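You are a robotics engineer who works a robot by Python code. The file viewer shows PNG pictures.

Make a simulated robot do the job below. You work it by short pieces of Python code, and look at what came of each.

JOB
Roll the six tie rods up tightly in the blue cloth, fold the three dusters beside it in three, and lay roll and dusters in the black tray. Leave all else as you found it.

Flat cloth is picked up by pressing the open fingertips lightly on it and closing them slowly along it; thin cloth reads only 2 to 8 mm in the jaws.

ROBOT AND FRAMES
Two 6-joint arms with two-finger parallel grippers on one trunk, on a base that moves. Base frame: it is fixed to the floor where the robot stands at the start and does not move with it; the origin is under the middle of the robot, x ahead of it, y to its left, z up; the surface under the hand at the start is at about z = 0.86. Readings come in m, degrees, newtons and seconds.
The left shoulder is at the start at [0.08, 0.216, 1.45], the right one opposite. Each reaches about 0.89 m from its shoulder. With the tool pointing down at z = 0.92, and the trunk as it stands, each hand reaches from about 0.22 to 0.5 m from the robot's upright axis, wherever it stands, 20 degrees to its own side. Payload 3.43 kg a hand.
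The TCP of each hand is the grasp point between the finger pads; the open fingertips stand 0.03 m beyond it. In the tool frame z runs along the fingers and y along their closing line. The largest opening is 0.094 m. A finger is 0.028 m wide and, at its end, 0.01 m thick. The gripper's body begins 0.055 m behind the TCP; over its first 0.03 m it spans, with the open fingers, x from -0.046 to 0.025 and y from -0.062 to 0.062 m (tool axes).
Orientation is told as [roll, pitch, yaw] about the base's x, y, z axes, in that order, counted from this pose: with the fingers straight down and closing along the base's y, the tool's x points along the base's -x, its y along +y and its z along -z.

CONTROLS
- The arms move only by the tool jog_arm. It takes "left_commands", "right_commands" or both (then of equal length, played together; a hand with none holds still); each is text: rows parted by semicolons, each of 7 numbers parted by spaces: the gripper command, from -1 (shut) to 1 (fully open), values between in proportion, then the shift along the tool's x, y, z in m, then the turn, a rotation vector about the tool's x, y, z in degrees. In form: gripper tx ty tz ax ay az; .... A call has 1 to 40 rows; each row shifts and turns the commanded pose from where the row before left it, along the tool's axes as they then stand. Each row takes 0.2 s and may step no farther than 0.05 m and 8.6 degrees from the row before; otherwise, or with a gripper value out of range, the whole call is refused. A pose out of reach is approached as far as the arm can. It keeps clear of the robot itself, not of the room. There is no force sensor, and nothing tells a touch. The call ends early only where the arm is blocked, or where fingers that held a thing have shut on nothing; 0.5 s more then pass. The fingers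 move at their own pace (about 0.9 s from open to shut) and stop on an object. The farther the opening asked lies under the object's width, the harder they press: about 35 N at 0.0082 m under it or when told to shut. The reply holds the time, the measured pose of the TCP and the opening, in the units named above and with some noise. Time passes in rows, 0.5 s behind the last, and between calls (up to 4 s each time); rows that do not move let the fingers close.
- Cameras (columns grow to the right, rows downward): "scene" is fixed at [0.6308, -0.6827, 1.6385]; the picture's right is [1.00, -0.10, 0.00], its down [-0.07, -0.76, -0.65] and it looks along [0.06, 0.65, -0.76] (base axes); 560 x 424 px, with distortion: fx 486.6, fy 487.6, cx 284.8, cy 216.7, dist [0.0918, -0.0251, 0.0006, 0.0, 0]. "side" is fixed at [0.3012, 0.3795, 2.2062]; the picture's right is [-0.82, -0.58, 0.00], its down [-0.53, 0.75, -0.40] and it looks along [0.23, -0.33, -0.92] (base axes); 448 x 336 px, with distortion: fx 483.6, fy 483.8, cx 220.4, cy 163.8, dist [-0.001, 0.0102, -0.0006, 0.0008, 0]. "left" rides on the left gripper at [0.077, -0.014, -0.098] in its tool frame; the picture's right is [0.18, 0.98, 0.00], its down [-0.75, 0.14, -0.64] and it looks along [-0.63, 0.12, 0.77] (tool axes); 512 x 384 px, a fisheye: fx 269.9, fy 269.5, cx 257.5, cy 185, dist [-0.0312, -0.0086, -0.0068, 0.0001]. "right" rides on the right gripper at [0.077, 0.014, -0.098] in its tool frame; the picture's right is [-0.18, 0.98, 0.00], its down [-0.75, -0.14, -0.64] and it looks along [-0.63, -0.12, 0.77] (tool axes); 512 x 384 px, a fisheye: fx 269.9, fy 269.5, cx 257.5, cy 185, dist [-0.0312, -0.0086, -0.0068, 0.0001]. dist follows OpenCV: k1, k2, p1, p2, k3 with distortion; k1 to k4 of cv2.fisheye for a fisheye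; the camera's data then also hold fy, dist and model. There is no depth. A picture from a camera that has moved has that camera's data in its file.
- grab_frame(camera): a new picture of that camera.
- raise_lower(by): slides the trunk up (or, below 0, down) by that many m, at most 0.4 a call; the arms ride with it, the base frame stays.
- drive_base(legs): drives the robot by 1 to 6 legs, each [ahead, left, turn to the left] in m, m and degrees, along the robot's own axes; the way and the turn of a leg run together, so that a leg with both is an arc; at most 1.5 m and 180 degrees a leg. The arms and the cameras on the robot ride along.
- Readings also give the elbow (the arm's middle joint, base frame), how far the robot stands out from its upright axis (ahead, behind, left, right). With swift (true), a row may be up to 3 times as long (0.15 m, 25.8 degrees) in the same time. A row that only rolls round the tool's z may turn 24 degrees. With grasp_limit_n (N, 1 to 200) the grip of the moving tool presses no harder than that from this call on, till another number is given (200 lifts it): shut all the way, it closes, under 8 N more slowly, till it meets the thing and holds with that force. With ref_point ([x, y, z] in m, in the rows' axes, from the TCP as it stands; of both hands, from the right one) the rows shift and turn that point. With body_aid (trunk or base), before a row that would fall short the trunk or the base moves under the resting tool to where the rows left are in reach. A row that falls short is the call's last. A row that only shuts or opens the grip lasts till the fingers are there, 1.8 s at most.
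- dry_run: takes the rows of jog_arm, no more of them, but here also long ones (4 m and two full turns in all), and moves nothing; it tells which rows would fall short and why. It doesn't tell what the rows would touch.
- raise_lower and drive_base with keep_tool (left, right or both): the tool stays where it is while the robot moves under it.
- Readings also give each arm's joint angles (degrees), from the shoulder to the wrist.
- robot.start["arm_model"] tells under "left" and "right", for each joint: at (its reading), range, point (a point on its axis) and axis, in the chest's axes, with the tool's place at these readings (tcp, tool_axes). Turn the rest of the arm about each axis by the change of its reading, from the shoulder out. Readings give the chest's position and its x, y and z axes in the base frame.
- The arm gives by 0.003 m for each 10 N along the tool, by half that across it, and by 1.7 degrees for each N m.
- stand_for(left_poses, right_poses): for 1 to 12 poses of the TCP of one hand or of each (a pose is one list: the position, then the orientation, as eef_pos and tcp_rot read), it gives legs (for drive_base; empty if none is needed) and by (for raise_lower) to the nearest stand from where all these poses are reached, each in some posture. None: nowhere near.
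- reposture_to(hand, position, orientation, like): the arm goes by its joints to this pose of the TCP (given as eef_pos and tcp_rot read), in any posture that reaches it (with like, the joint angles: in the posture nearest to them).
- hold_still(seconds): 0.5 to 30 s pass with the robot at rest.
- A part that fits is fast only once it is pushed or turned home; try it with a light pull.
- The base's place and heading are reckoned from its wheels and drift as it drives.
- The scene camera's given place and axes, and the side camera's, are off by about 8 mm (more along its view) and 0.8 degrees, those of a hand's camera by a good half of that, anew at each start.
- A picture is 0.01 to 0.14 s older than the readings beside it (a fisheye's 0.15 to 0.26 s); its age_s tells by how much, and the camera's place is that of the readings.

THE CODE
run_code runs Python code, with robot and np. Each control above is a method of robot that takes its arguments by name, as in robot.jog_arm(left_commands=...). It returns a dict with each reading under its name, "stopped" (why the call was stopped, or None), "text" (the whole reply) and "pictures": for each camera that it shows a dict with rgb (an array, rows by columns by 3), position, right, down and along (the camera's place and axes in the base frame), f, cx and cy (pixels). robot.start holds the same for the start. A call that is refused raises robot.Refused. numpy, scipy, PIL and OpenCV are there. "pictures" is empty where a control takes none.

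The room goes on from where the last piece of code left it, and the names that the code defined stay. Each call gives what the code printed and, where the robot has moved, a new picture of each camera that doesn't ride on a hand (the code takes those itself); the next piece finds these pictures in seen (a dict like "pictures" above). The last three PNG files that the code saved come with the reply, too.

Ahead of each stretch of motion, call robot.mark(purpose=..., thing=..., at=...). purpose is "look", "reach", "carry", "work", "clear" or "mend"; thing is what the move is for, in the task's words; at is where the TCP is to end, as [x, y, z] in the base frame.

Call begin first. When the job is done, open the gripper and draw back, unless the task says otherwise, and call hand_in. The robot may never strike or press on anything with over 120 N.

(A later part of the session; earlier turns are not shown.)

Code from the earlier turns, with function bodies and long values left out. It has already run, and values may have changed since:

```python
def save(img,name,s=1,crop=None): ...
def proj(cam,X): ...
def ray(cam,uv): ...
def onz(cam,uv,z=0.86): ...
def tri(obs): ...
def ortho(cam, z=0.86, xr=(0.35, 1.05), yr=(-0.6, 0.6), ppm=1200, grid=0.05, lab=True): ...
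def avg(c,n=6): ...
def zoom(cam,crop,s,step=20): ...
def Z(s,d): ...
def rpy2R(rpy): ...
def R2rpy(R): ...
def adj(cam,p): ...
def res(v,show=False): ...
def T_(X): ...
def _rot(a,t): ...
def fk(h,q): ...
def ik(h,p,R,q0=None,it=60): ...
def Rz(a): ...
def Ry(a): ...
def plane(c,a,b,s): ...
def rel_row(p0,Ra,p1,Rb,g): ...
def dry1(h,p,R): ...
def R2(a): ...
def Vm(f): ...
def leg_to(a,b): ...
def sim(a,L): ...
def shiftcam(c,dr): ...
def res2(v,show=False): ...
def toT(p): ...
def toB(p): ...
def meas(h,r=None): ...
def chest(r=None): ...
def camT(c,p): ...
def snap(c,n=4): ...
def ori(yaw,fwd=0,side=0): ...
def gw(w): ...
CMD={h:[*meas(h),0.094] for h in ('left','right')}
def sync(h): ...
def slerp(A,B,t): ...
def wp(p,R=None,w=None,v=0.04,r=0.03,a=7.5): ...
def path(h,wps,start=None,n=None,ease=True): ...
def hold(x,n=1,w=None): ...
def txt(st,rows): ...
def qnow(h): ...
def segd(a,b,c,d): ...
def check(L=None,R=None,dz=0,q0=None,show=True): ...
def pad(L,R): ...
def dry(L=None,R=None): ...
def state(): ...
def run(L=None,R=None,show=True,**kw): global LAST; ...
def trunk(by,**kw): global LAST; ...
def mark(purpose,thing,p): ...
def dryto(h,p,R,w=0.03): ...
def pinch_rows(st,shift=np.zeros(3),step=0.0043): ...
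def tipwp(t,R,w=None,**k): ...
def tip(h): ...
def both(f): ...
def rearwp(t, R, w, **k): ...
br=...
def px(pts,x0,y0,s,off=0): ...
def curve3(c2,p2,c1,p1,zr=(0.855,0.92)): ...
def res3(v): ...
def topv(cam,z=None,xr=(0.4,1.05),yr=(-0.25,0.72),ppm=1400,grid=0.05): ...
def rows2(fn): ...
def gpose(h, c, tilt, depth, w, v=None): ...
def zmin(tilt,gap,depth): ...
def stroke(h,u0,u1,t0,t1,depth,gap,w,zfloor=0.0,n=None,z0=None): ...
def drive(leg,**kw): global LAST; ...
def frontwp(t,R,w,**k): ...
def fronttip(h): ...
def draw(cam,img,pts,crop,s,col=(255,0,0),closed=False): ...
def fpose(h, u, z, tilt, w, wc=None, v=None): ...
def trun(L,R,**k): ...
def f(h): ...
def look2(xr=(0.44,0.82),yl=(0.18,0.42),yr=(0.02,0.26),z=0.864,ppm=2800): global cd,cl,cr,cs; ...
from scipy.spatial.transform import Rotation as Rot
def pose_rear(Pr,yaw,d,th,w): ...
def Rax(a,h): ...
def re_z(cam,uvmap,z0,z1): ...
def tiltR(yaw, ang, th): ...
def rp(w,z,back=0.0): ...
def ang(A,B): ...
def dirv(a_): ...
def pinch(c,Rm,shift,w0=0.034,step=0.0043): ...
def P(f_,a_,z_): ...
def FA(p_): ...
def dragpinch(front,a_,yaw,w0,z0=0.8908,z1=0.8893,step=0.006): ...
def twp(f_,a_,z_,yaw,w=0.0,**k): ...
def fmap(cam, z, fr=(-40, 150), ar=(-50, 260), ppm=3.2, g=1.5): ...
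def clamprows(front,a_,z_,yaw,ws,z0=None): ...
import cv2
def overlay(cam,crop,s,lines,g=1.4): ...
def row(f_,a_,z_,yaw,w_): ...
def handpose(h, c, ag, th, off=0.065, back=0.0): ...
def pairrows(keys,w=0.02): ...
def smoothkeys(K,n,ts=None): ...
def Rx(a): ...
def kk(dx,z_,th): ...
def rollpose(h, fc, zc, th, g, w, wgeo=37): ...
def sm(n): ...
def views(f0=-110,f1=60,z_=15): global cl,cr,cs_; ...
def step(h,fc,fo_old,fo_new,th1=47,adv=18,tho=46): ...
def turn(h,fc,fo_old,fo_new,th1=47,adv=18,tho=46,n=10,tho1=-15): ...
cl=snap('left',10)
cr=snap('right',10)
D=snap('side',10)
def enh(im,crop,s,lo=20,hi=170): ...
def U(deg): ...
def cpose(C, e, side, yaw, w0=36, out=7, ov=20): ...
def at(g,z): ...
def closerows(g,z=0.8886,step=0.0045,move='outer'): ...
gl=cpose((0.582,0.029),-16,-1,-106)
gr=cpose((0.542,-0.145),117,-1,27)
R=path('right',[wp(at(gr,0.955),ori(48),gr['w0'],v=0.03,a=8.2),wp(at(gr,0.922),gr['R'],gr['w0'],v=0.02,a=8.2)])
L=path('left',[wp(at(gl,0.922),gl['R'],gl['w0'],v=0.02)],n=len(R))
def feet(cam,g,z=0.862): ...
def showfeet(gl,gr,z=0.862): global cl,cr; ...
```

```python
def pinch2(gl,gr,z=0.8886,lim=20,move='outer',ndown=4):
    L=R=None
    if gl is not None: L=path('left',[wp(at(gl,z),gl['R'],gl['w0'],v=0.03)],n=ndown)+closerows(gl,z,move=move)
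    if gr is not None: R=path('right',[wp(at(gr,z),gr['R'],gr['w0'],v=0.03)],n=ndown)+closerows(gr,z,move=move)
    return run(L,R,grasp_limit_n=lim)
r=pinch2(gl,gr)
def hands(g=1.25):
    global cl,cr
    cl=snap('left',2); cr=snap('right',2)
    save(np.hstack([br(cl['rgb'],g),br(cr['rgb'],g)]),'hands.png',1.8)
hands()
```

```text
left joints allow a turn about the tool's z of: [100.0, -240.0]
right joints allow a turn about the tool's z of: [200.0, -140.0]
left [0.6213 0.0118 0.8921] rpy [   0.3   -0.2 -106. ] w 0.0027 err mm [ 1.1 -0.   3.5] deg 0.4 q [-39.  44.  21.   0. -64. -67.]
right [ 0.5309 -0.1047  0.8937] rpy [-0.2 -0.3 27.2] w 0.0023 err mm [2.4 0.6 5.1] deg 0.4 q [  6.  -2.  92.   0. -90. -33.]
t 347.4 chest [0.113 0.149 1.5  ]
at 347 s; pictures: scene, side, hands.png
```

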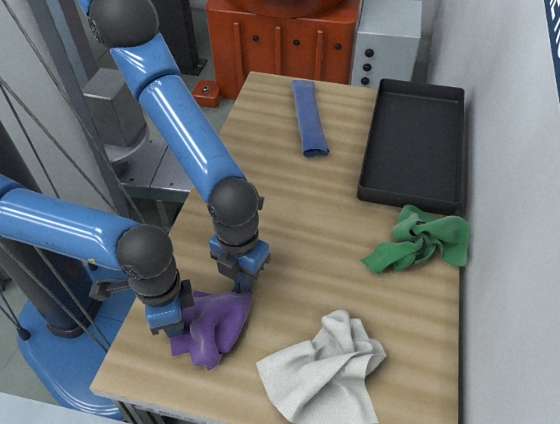

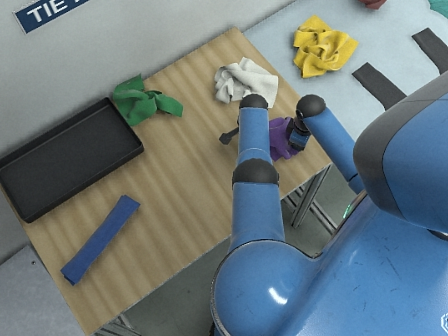

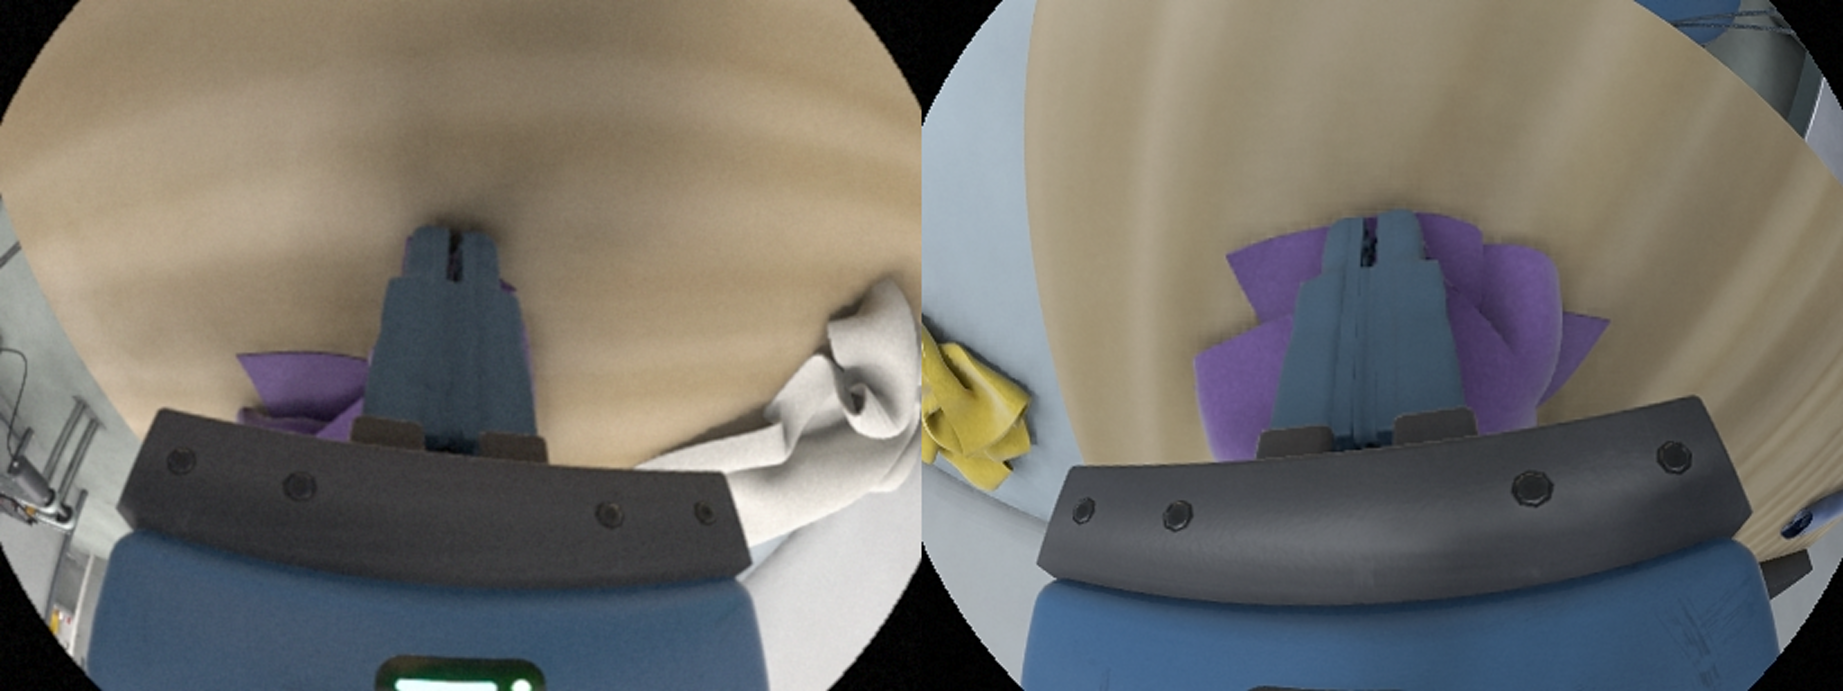

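```python
mark('mend','purple duster corner',at(gr,0.889))
def tiltg(g,c,ztip,th,w_):
    Rm=Rot.from_rotvec(np.radians(th)*U(g['e']-90)).as_matrix()@g['R']
    return [np.array([c[0],c[1],ztip])-0.03*Rm[:,2],Rm,w_]
g2=cpose((0.542,-0.1445),117,-1,27,w0=34,out=13,ov=19)
cur=CMD['right'][0]
R=[[cur+[0,0,0.006],gr['R'],0.012],[cur+[0,0,0.012]-U(117)*0.004,gr['R'],0.034],tiltg(g2,g2['c'],0.872,6,0.034),tiltg(g2,g2['c'],0.8636,8,0.034)]
dd=U(117+180-25)*0.028
for s in (0.25,0.55,0.85,1.0): R.append(tiltg(g2,g2['c']+dd*s,0.8636,8,0.034))
r=run(None,R,grasp_limit_n=40)
g2['c']=g2['c']+dd
cr=snap('right',3); save(feet(cr,g2),'r.png',1.3)
```

```text
right joints allow a turn about the tool's z of: [210.0, -130.0]
left [0.6221 0.0117 0.8921] rpy [   0.3   -0.3 -106. ] w 0.0027 err mm [ 1.9 -0.1  3.5] deg 0.4 q [-39.  44.  21.   0. -65. -67.]
right [ 0.5362 -0.1453  0.8945] rpy [ 7.8  0.  27.2] w 0.0342 err mm [0.5 1.9 1.2] deg 0.3 q [ 15.   3.  86.   6. -94. -43.]
t 349.3 chest [0.114 0.149 1.5  ]
at 349 s; pictures: scene, side, r.png
```

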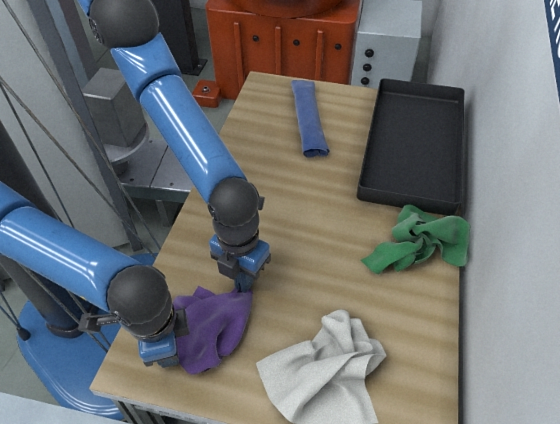

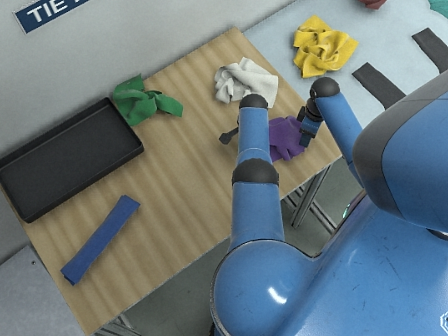

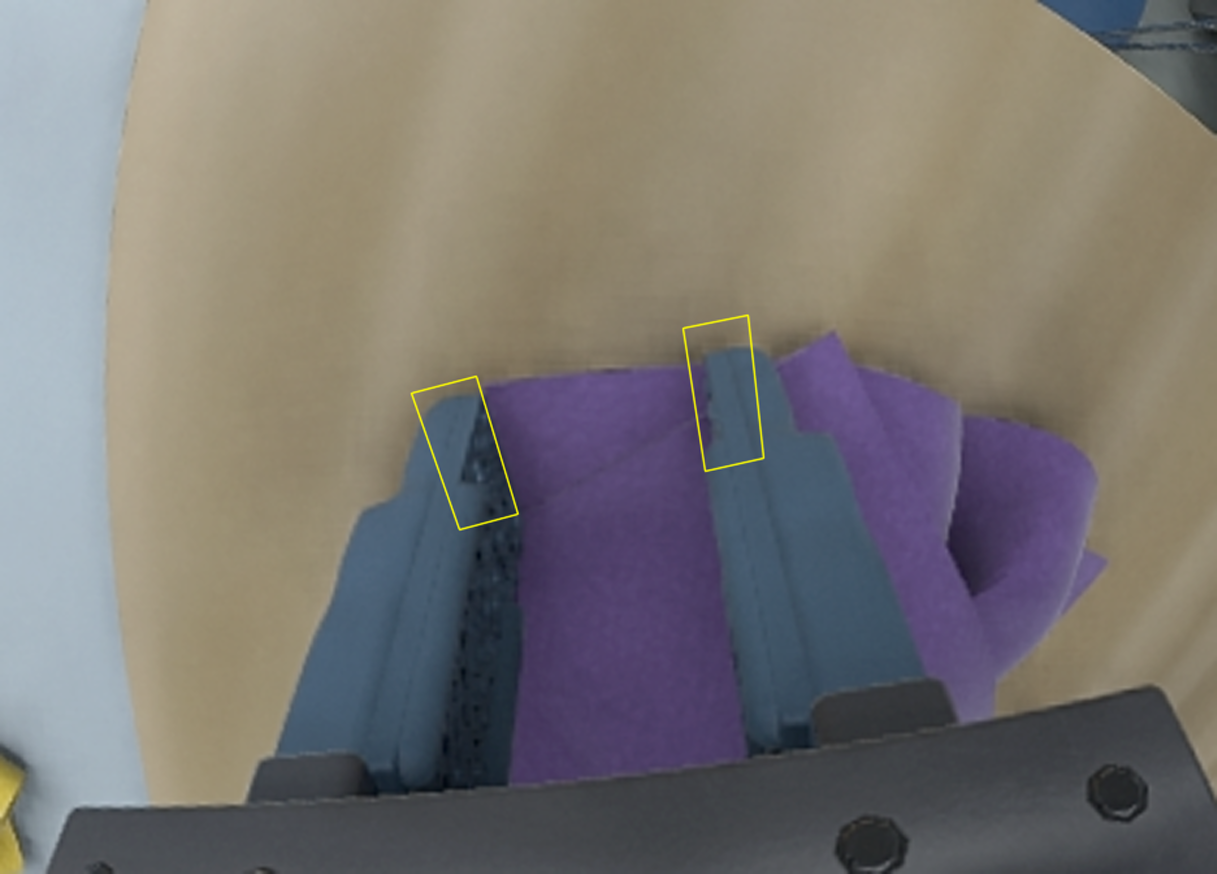

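```python
mark('reach','purple duster corner',np.array([0.525,-0.105,0.889]))
R=path('right',[wp([0.53,-0.135,0.915],ori(27),0.04,v=0.02),wp([0.52,-0.105,0.945],ori(27),0.05,v=0.02)])
r=run(None,R)
cr=snap('right',6); S=snap('scene',8); D=snap('side',8)
save(enh(cr['rgb'],(130,40,390,250),5,30,190),'r.png')
save(enh(D['rgb'],(260,105,320,168),16,30,200),'d.png')
save(topv(cr,0.863,(0.47,0.67),(-0.2,0.04),4000,0.02),'t.png')
```

```text
right joints allow a turn about the tool's z of: [200.0, -130.0]
left [0.6221 0.0117 0.8921] rpy [   0.3   -0.2 -106. ] w 0.0027 err mm [ 1.9 -0.1  3.5] deg 0.4 q [-39.  44.  21.   0. -65. -67.]
right [ 0.5213 -0.1038  0.9453] rpy [-0.1 -0.1 27.1] w 0.0483 err mm [1.3 1.2 0.3] deg 0.2 q [  6.  -4. 103.   0. -99. -33.]
t 351.3 chest [0.114 0.149 1.5  ]
at 351 s; pictures: scene, side, r.png, d.png, t.png
```

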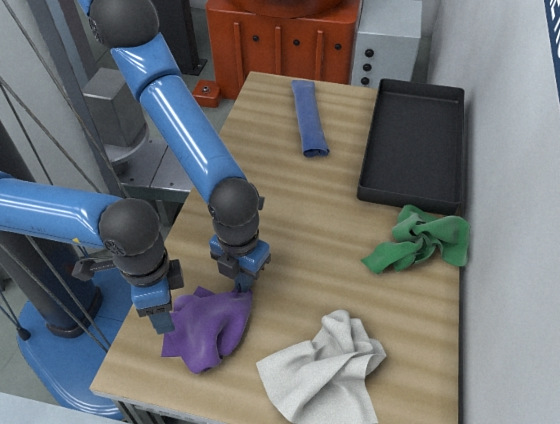

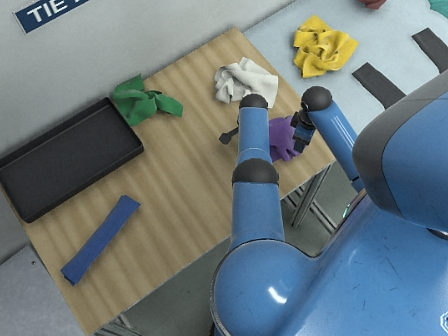

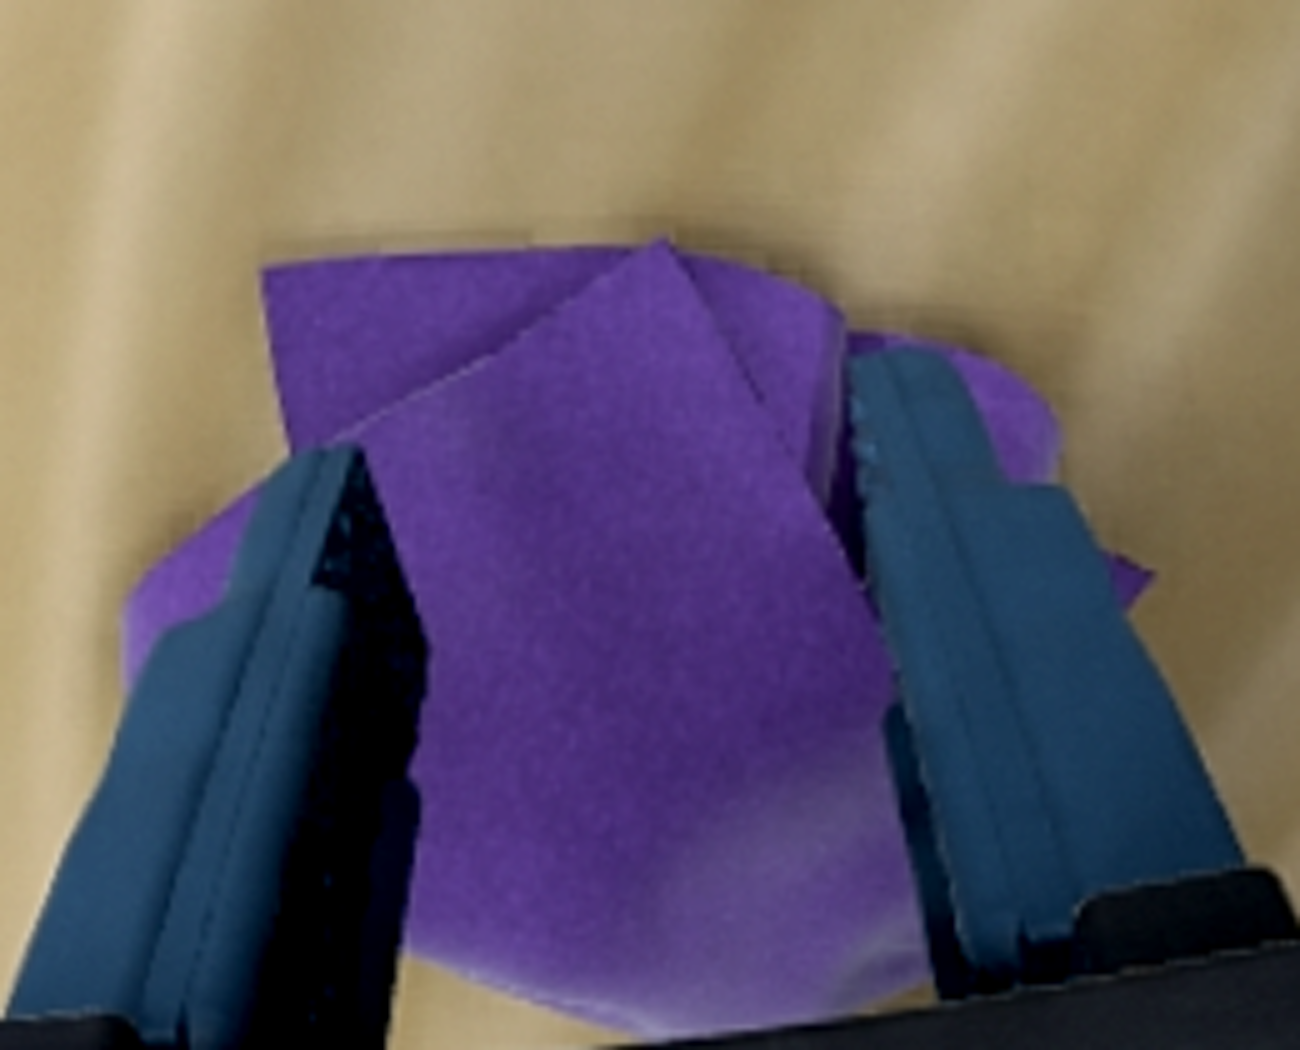

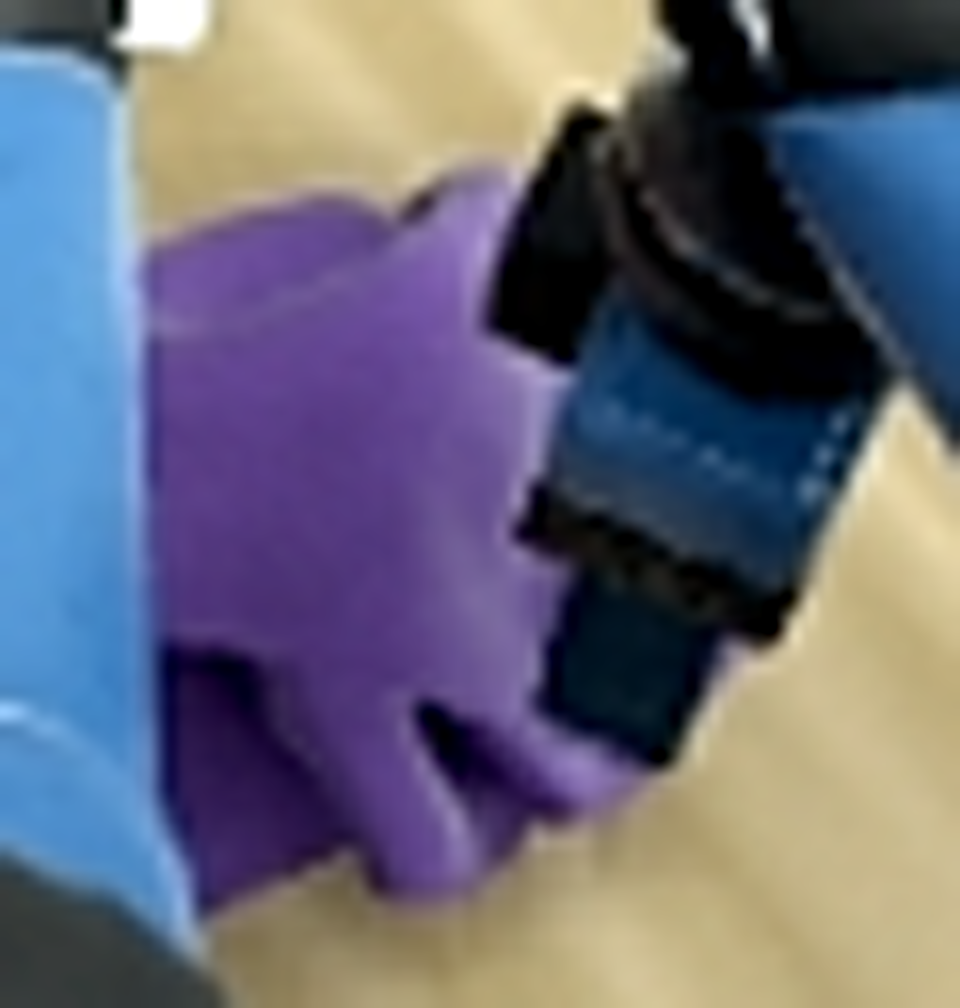

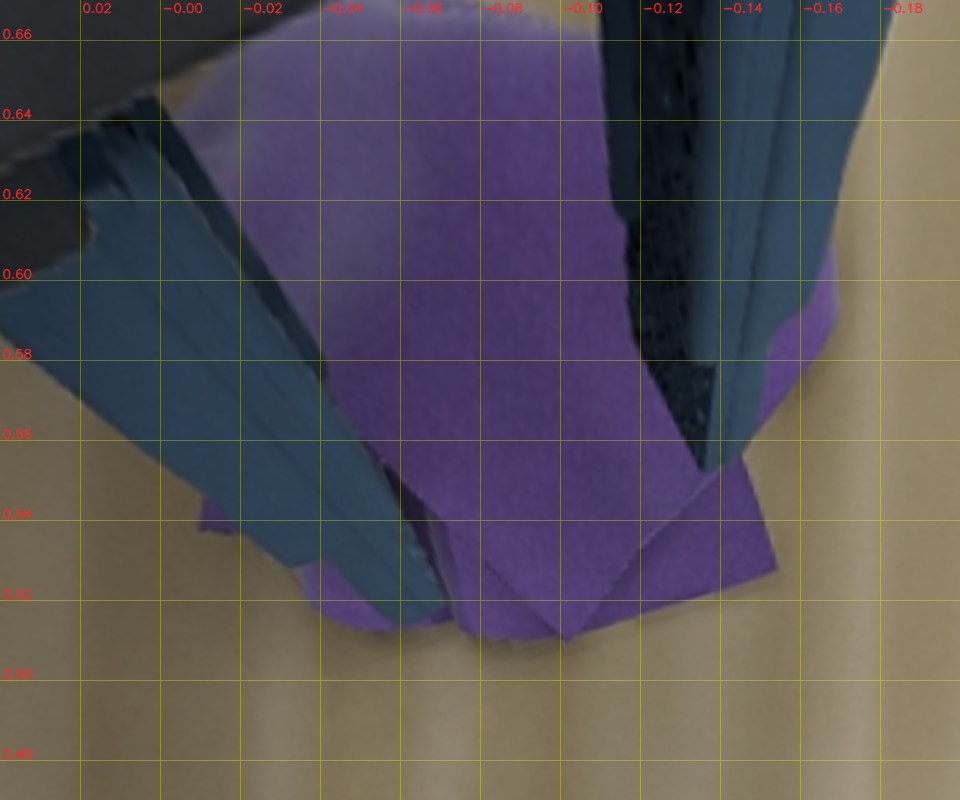

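```python
gr=cpose((0.5100,-0.1025),45,-1,-45,w0=38,out=-4,ov=21)
gr['c']=gr['c']-np.array([0.0012,0.0012,0])
print(gr['c'])
a_=tiltg(gr,gr['c'],0.885,3,0.038); b_=tiltg(gr,gr['c'],0.8640,3,0.038)
R=path('right',[wp(a_[0],a_[1],0.038,v=0.02,a=8.2),wp(b_[0],b_[1],0.038,v=0.008)])
print(len(R)); check(None,R)
r=run(None,R)
cr=snap('right',4); save(feet(cr,gr,0.863),'r.png',1.3)
```

```text
[ 0.5244 -0.098   0.    ]
12
left n 12 margins [ 68.  76.  10. 164.  55. 106.] bad [] maxstep 0 q end [-39.  48.  12.   0. -60. -66.]
right n 12 margins [101.  61.  44. 162.  16. 134.] bad [] maxstep 8 q end [  6.  -5.  94.   2. -88.  38.]
arm clearance 0.027 at row 11
right joints allow a turn about the tool's z of: [130.0, -210.0]
left [0.6221 0.0117 0.8921] rpy [   0.3   -0.3 -106. ] w 0.0027 err mm [ 1.9 -0.1  3.5] deg 0.4 q [-39.  44.  21.   0. -65. -67.]
right [ 0.5242 -0.0983  0.894 ] rpy [  2.8   0.  -45.1] w 0.0384 err mm [0.9 0.8 0. ] deg 0.2 q [  6.  -4.  94.   2. -88.  38.]
t 354.1 chest [0.114 0.149 1.5  ]
at 354 s; pictures: scene, side, r.png
```

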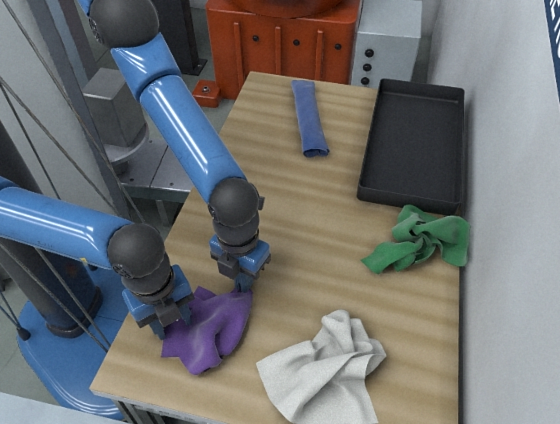

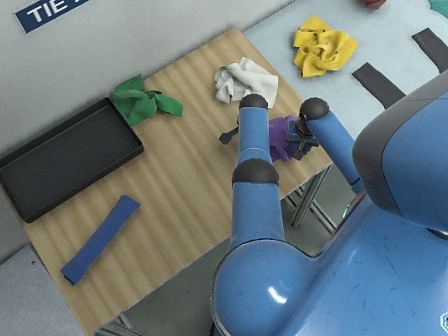

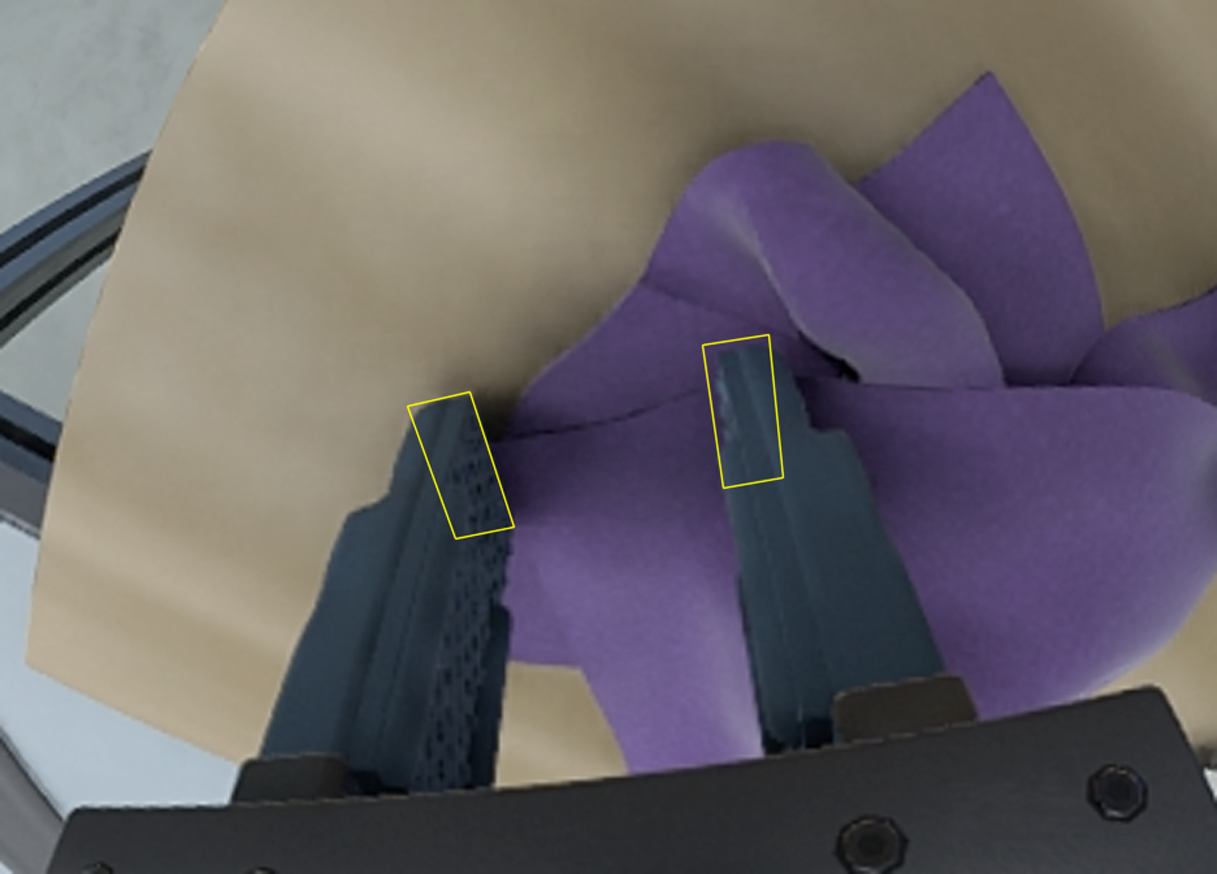

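```python
R=[]; n=9
for i in range(1,n+2):
    w_=0.038*max(1-i/n,0); wl=max(0.038*(1-(i-1)/n),0.003)
    sh=(0.038-wl)/2
    R.append(tiltg(gr,gr['c']+U(45)*sh,0.8636+sh*np.sin(np.radians(3))*0.6,3,w_))
r=run(None,R,grasp_limit_n=20)
hands()
```

```text
right joints allow a turn about the tool's z of: [130.0, -210.0]
left [0.6221 0.0117 0.8921] rpy [   0.3   -0.2 -106. ] w 0.0027 err mm [ 1.9 -0.1  3.5] deg 0.4 q [-39.  44.  21.   0. -65. -67.]
right [ 0.5366 -0.0856  0.8947] rpy [  3.    0.  -45.1] w 0.0038 err mm [1.  1.2 0.6] deg 0.1 q [  4.  -3.  93.   2. -88.  41.]
t 357.2 chest [0.114 0.149 1.5  ]
at 358 s; pictures: scene, side, hands.png
```

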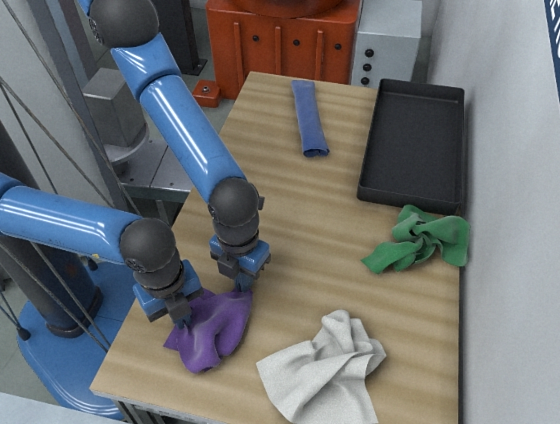

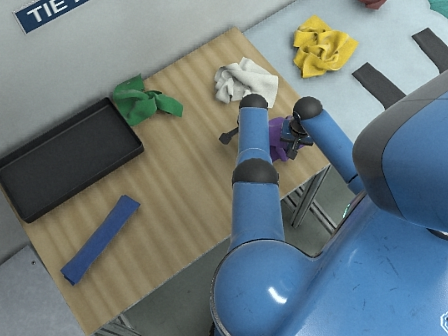

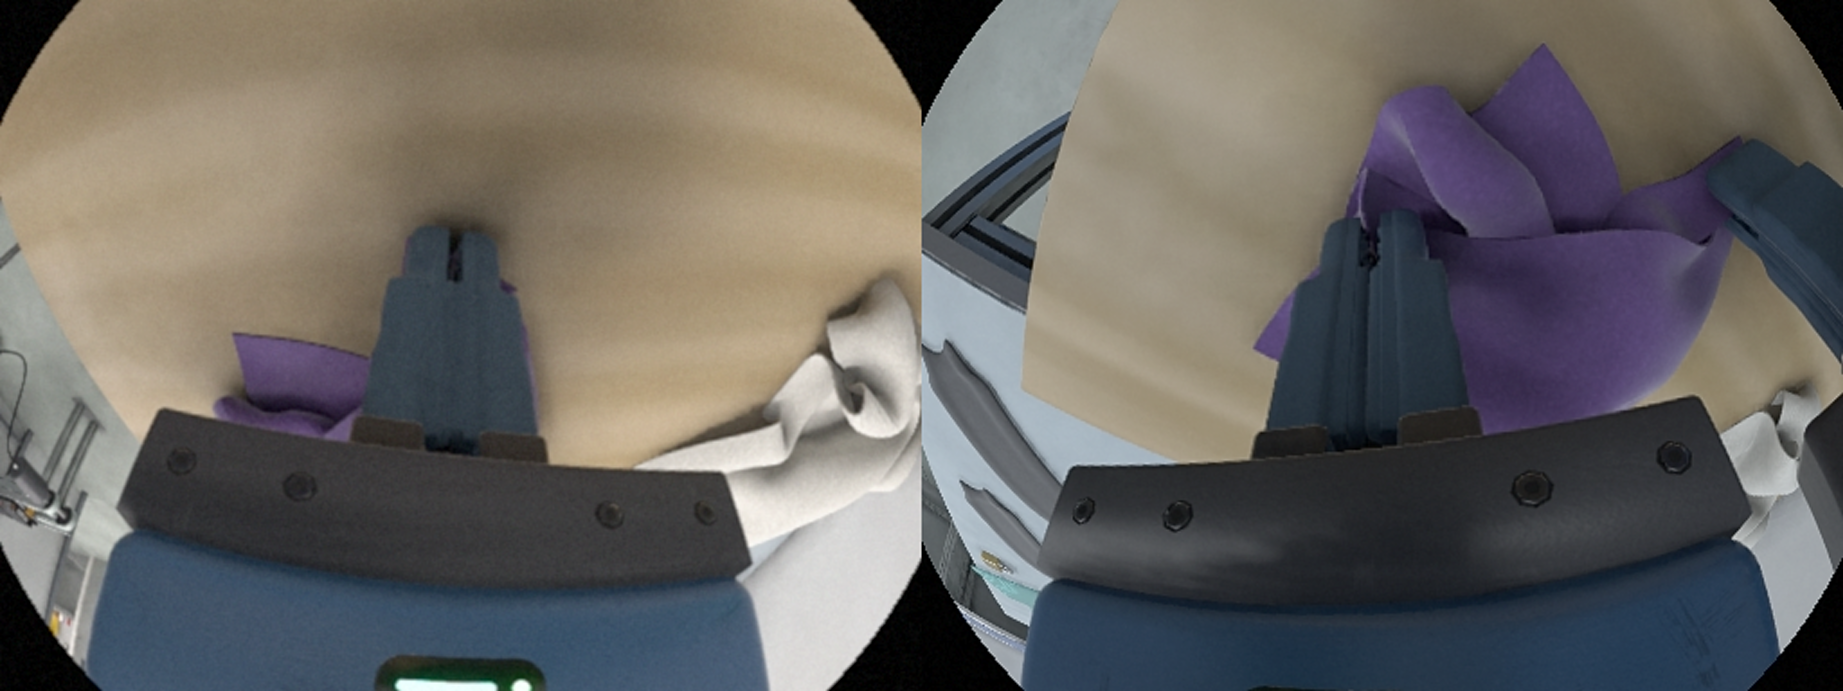

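```python
mark('work','purple duster, spreading it',np.array([0.52,-0.09,0.96]))
L=path('left',[wp([0.615,0.018,0.915],ori(-106),0.0,v=0.02),wp([0.585,0.06,0.965],ori(-112),0.0,v=0.03)],n=6)
R=path('right',[wp([0.535,-0.088,0.915],ori(-45),0.0,v=0.02),wp([0.52,-0.095,0.965],ori(-35),0.0,v=0.03)],n=6)
check(L,R)
r=run(L,R)
hands()
S=snap('scene',6); save(zoom(S,(120,220,290,390),7),'sc.png')
```

```text
left n 6 margins [ 68.  83.  25. 164.  20.  98.] bad [] maxstep 12 q end [-37.  23.  72.   0. -95. -74.]
right n 6 margins [103.  62.  40. 162.  12. 131.] bad [] maxstep 4 q end [   4.   -4.  107.    0. -103.   30.]
arm clearance 0.011 at row 0
left joints allow a turn about the tool's z of: [90.0, -240.0]
right joints allow a turn about the tool's z of: [140.0, -200.0]
left [0.5856 0.0618 0.9652] rpy [   0.1    0.  -111.8] w 0.0027 err mm [0.6 1.8 0.2] deg 0.2 q [-37.  22.  73.   0. -95. -74.]
right [ 0.5217 -0.0934  0.9647] rpy [ -0.1  -0.1 -35.2] w 0.0038 err mm [ 1.7  1.6 -0.3] deg 0.3 q [   4.   -4.  107.   -0. -103.   31.]
t 359.2 chest [0.115 0.148 1.5  ]
at 360 s; pictures: scene, side, hands.png, sc.png
```

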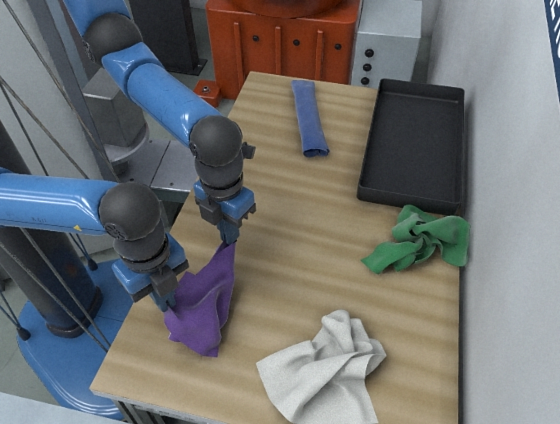

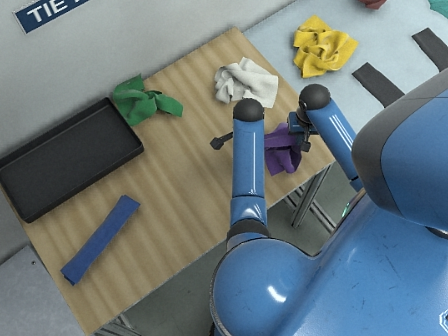

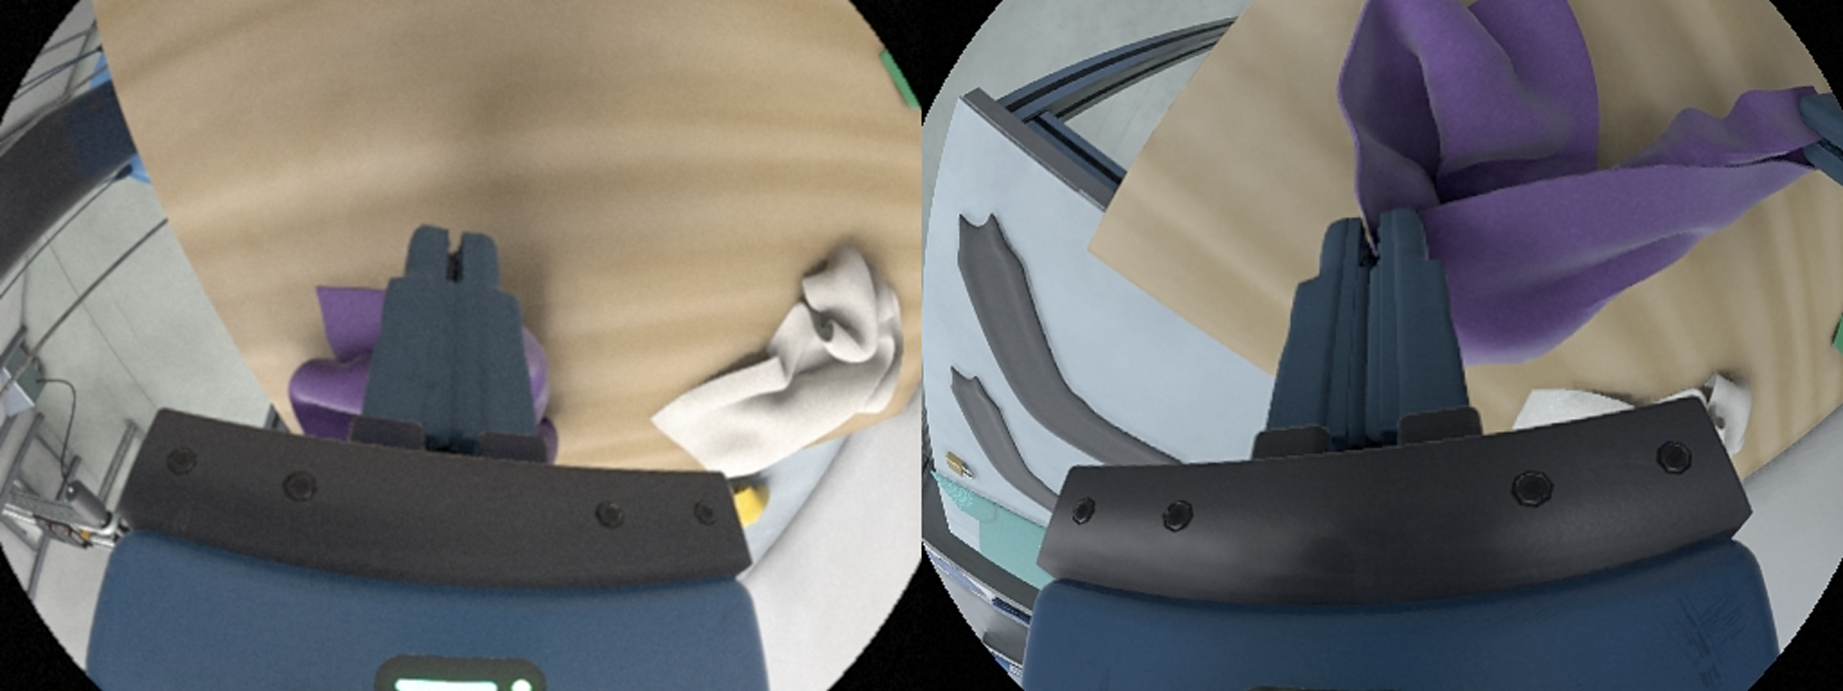

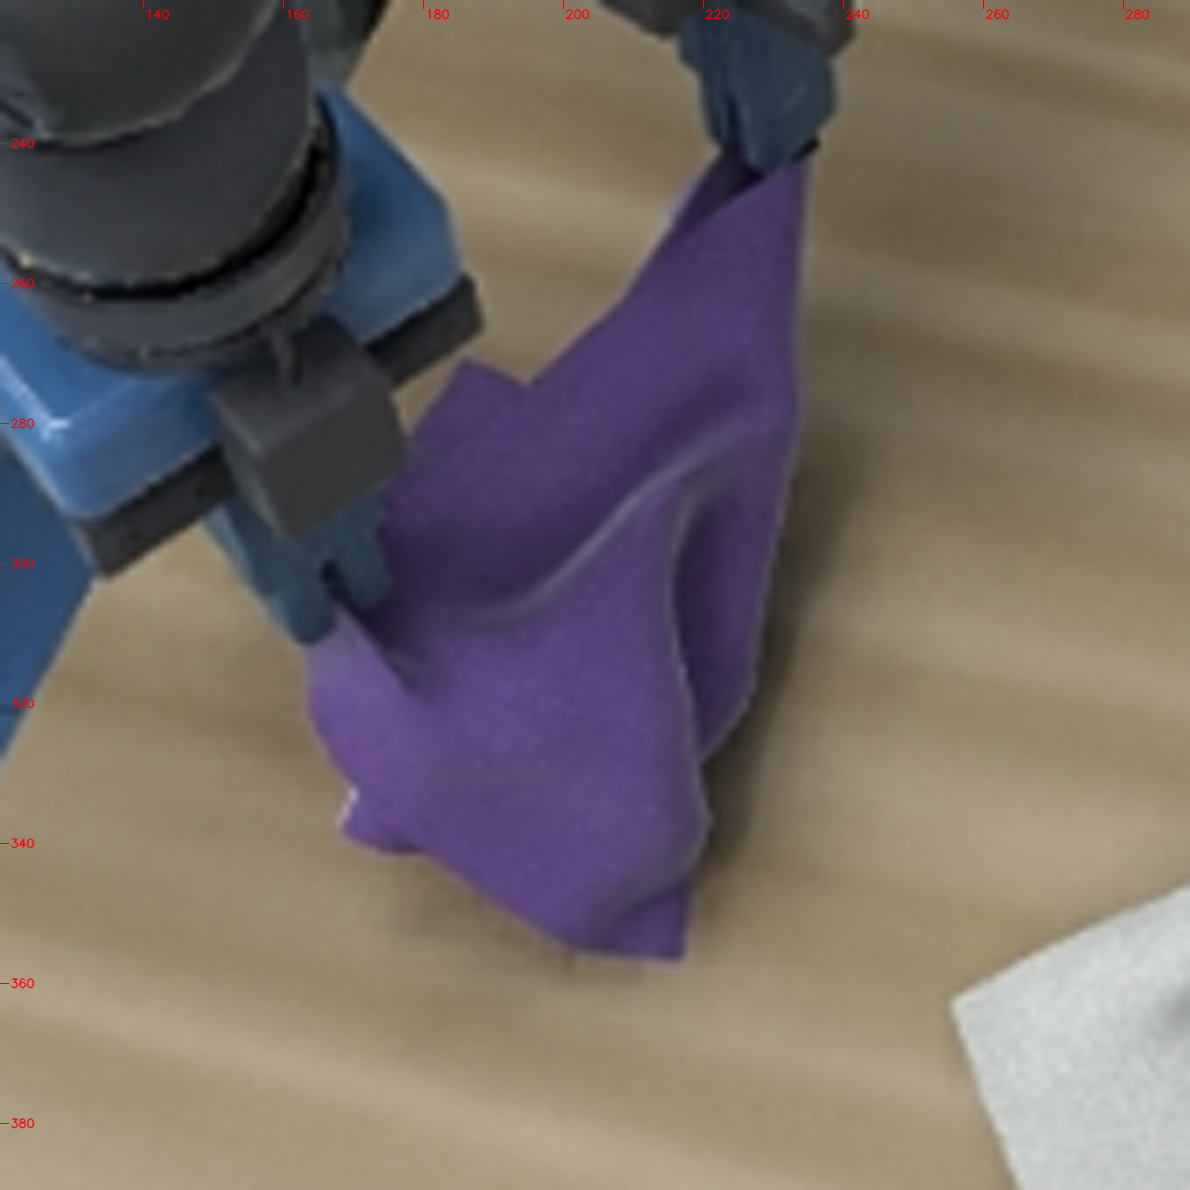

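```python
def horiz(az,roll=0,pitch=0):
    # fingers point toward azimuth az (deg), level, closing line level, camera on top
    return Rz(az)@Ry(pitch)@Rx(roll)@np.array([[0,0,1.],[0,-1,0],[1,0,0]])
print(np.linalg.det(horiz(0)), horiz(90))
for tl,u_ in ((50,0.64),(60,0.66),(70,0.66)):
    Lt=path('left',[wp([0.60,0.09,1.10],ori(-112,20),0.0),wp([u_,0.13,1.28],ori(-112,tl),0.0)])
    print(tl,u_,len(Lt)); check(Lt,None)
for az in (45,70,90):
    tp=np.array([0.66,0.13,1.01])-U(az)*0.17
    Rt=path('right',[wp([0.52,-0.10,1.0],ori(-40,10,10),0.05),wp(tp,horiz(az),0.05)])
    print(az,len(Rt)); check(Lt,Rt)
```

```text
1.0 [[ 0.  1.  0.]
 [ 0. -0.  1.]
 [ 1.  0.  0.]]
50 0.64 10
left n 10 margins [ 68.  82.  21. 134.  10.  81.] bad [] maxstep 9 q end [ -39.   20.  126.  -30. -101.  -91.]
right n 10 margins [103.  62.  40. 164.  12. 142.] bad [] maxstep 0 q end [   4.   -4.  107.    0. -103.   30.]
arm clearance 0.055 at row 0
60 0.66 10
left n 10 margins [ 68.  82.  23. 131.  11.  84.] bad [] maxstep 10 q end [-39.  16. 124. -33. -87. -88.]
right n 10 margins [103.  62.  40. 164.  12. 142.] bad [] maxstep 0 q end [   4.   -4.  107.    0. -103.   30.]
arm clearance 0.056 at row 0
70 0.66 12
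left n 12 margins [ 66.  77.  23. 124.  11.  88.] bad [] maxstep 9 q end [-40.  11. 124. -40. -75. -83.]
right n 12 margins [103.  62.  40. 164.  12. 142.] bad [] maxstep 0 q end [   4.   -4.  107.    0. -103.   30.]
arm clearance 0.055 at row 0
45 19
left n 19 margins [ 66.  77.  23. 124.  11.  88.] bad [] maxstep 9 q end [-40.  11. 124. -40. -75. -83.]
right n 19 margins [ 81.  48.  33.  65.  13. 102.] bad [] maxstep 7 q end [ 18. -18.  90.  99. -65.  70.]
arm clearance 0.061 at row 0
70 17
left n 17 margins [ 66.  77.  23. 124.  11.  88.] bad [] maxstep 9 q end [-40.  11. 124. -40. -75. -83.]
right n 17 margins [ 82.  59.  34.  75.   8. 100.] bad [] maxstep 6 q end [ 24.   7.  64.  89. -94.  72.]
arm clearance 0.061 at row 0
90 16
left n 16 margins [ 66.  77.  23. 124.  11.  88.] bad [] maxstep 9 q end [-40.  11. 124. -40. -75. -83.]
right n 16 margins [ 86.  59.   6.  88.   3. 116.] bad [14, 15] maxstep 23 q end [  20.   42.    8.   76. -106.   48.]
arm clearance 0.061 at row 0
at 360 s; pictures: none, as the robot has not moved
```

```python
mark('work','purple duster, letting it hang out',np.array([0.66,0.13,1.28]))
tp=np.array([0.685,0.13,1.02])-U(60)*0.19
R=hold(CMD['right'],2,0.03)
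R+=path('right',[wp([0.515,-0.115,1.01],ori(-40,12,12),0.05,a=8.2),wp(tp,horiz(60),0.05,a=8.2)],start=R[-1])
L=hold(CMD['left'],2,0.0)
L+=path('left',[wp([0.60,0.09,1.10],ori(-112,20),0.0),wp([0.66,0.13,1.28],ori(-112,60),0.0)],n=len(R)-4)
print(len(L),len(R)); check(L,R)
r=trun(L,R)
import time
S=snap('scene',1)
cr=snap('right',1); S=snap('scene',3); D=snap('side',3)
save(br(cr['rgb'],1.25),'r.png',2.4); save(S['rgb'],'sc.png',2.4); save(D['rgb'],'d.png',2.6)
```

```text
16 18
left n 18 margins [ 68.  82.  23. 131.  11.  84.] bad [] maxstep 7 q end [-39.  16. 124. -33. -87. -88.]
right n 18 margins [79. 59. 32. 73.  9. 97.] bad [] maxstep 7 q end [ 25.  -1.  76.  91. -86.  75.]
arm clearance 0.051 at row 0
left joints allow a turn about the tool's z of: [80.0, -260.0]
right joints allow a turn about the tool's z of: [90.0, -240.0]
left [0.6611 0.132  1.2798] rpy [  58.1   18.8 -101.1] w 0.0027 err mm [ 1.1  2.  -0.2] deg 0.3 q [-38.  16. 124. -33. -88. -88.]
right [ 0.5915 -0.0333  1.0204] rpy [ 29.4  89.7 -90.8] w 0.0505 err mm [1.5 1.3 0.4] deg 0.4 q [ 25.  -1.  77.  91. -86.  75.]
t 364.7 chest [0.116 0.148 1.5  ]
at 368 s; pictures: scene, side, r.png, sc.png, d.png
```

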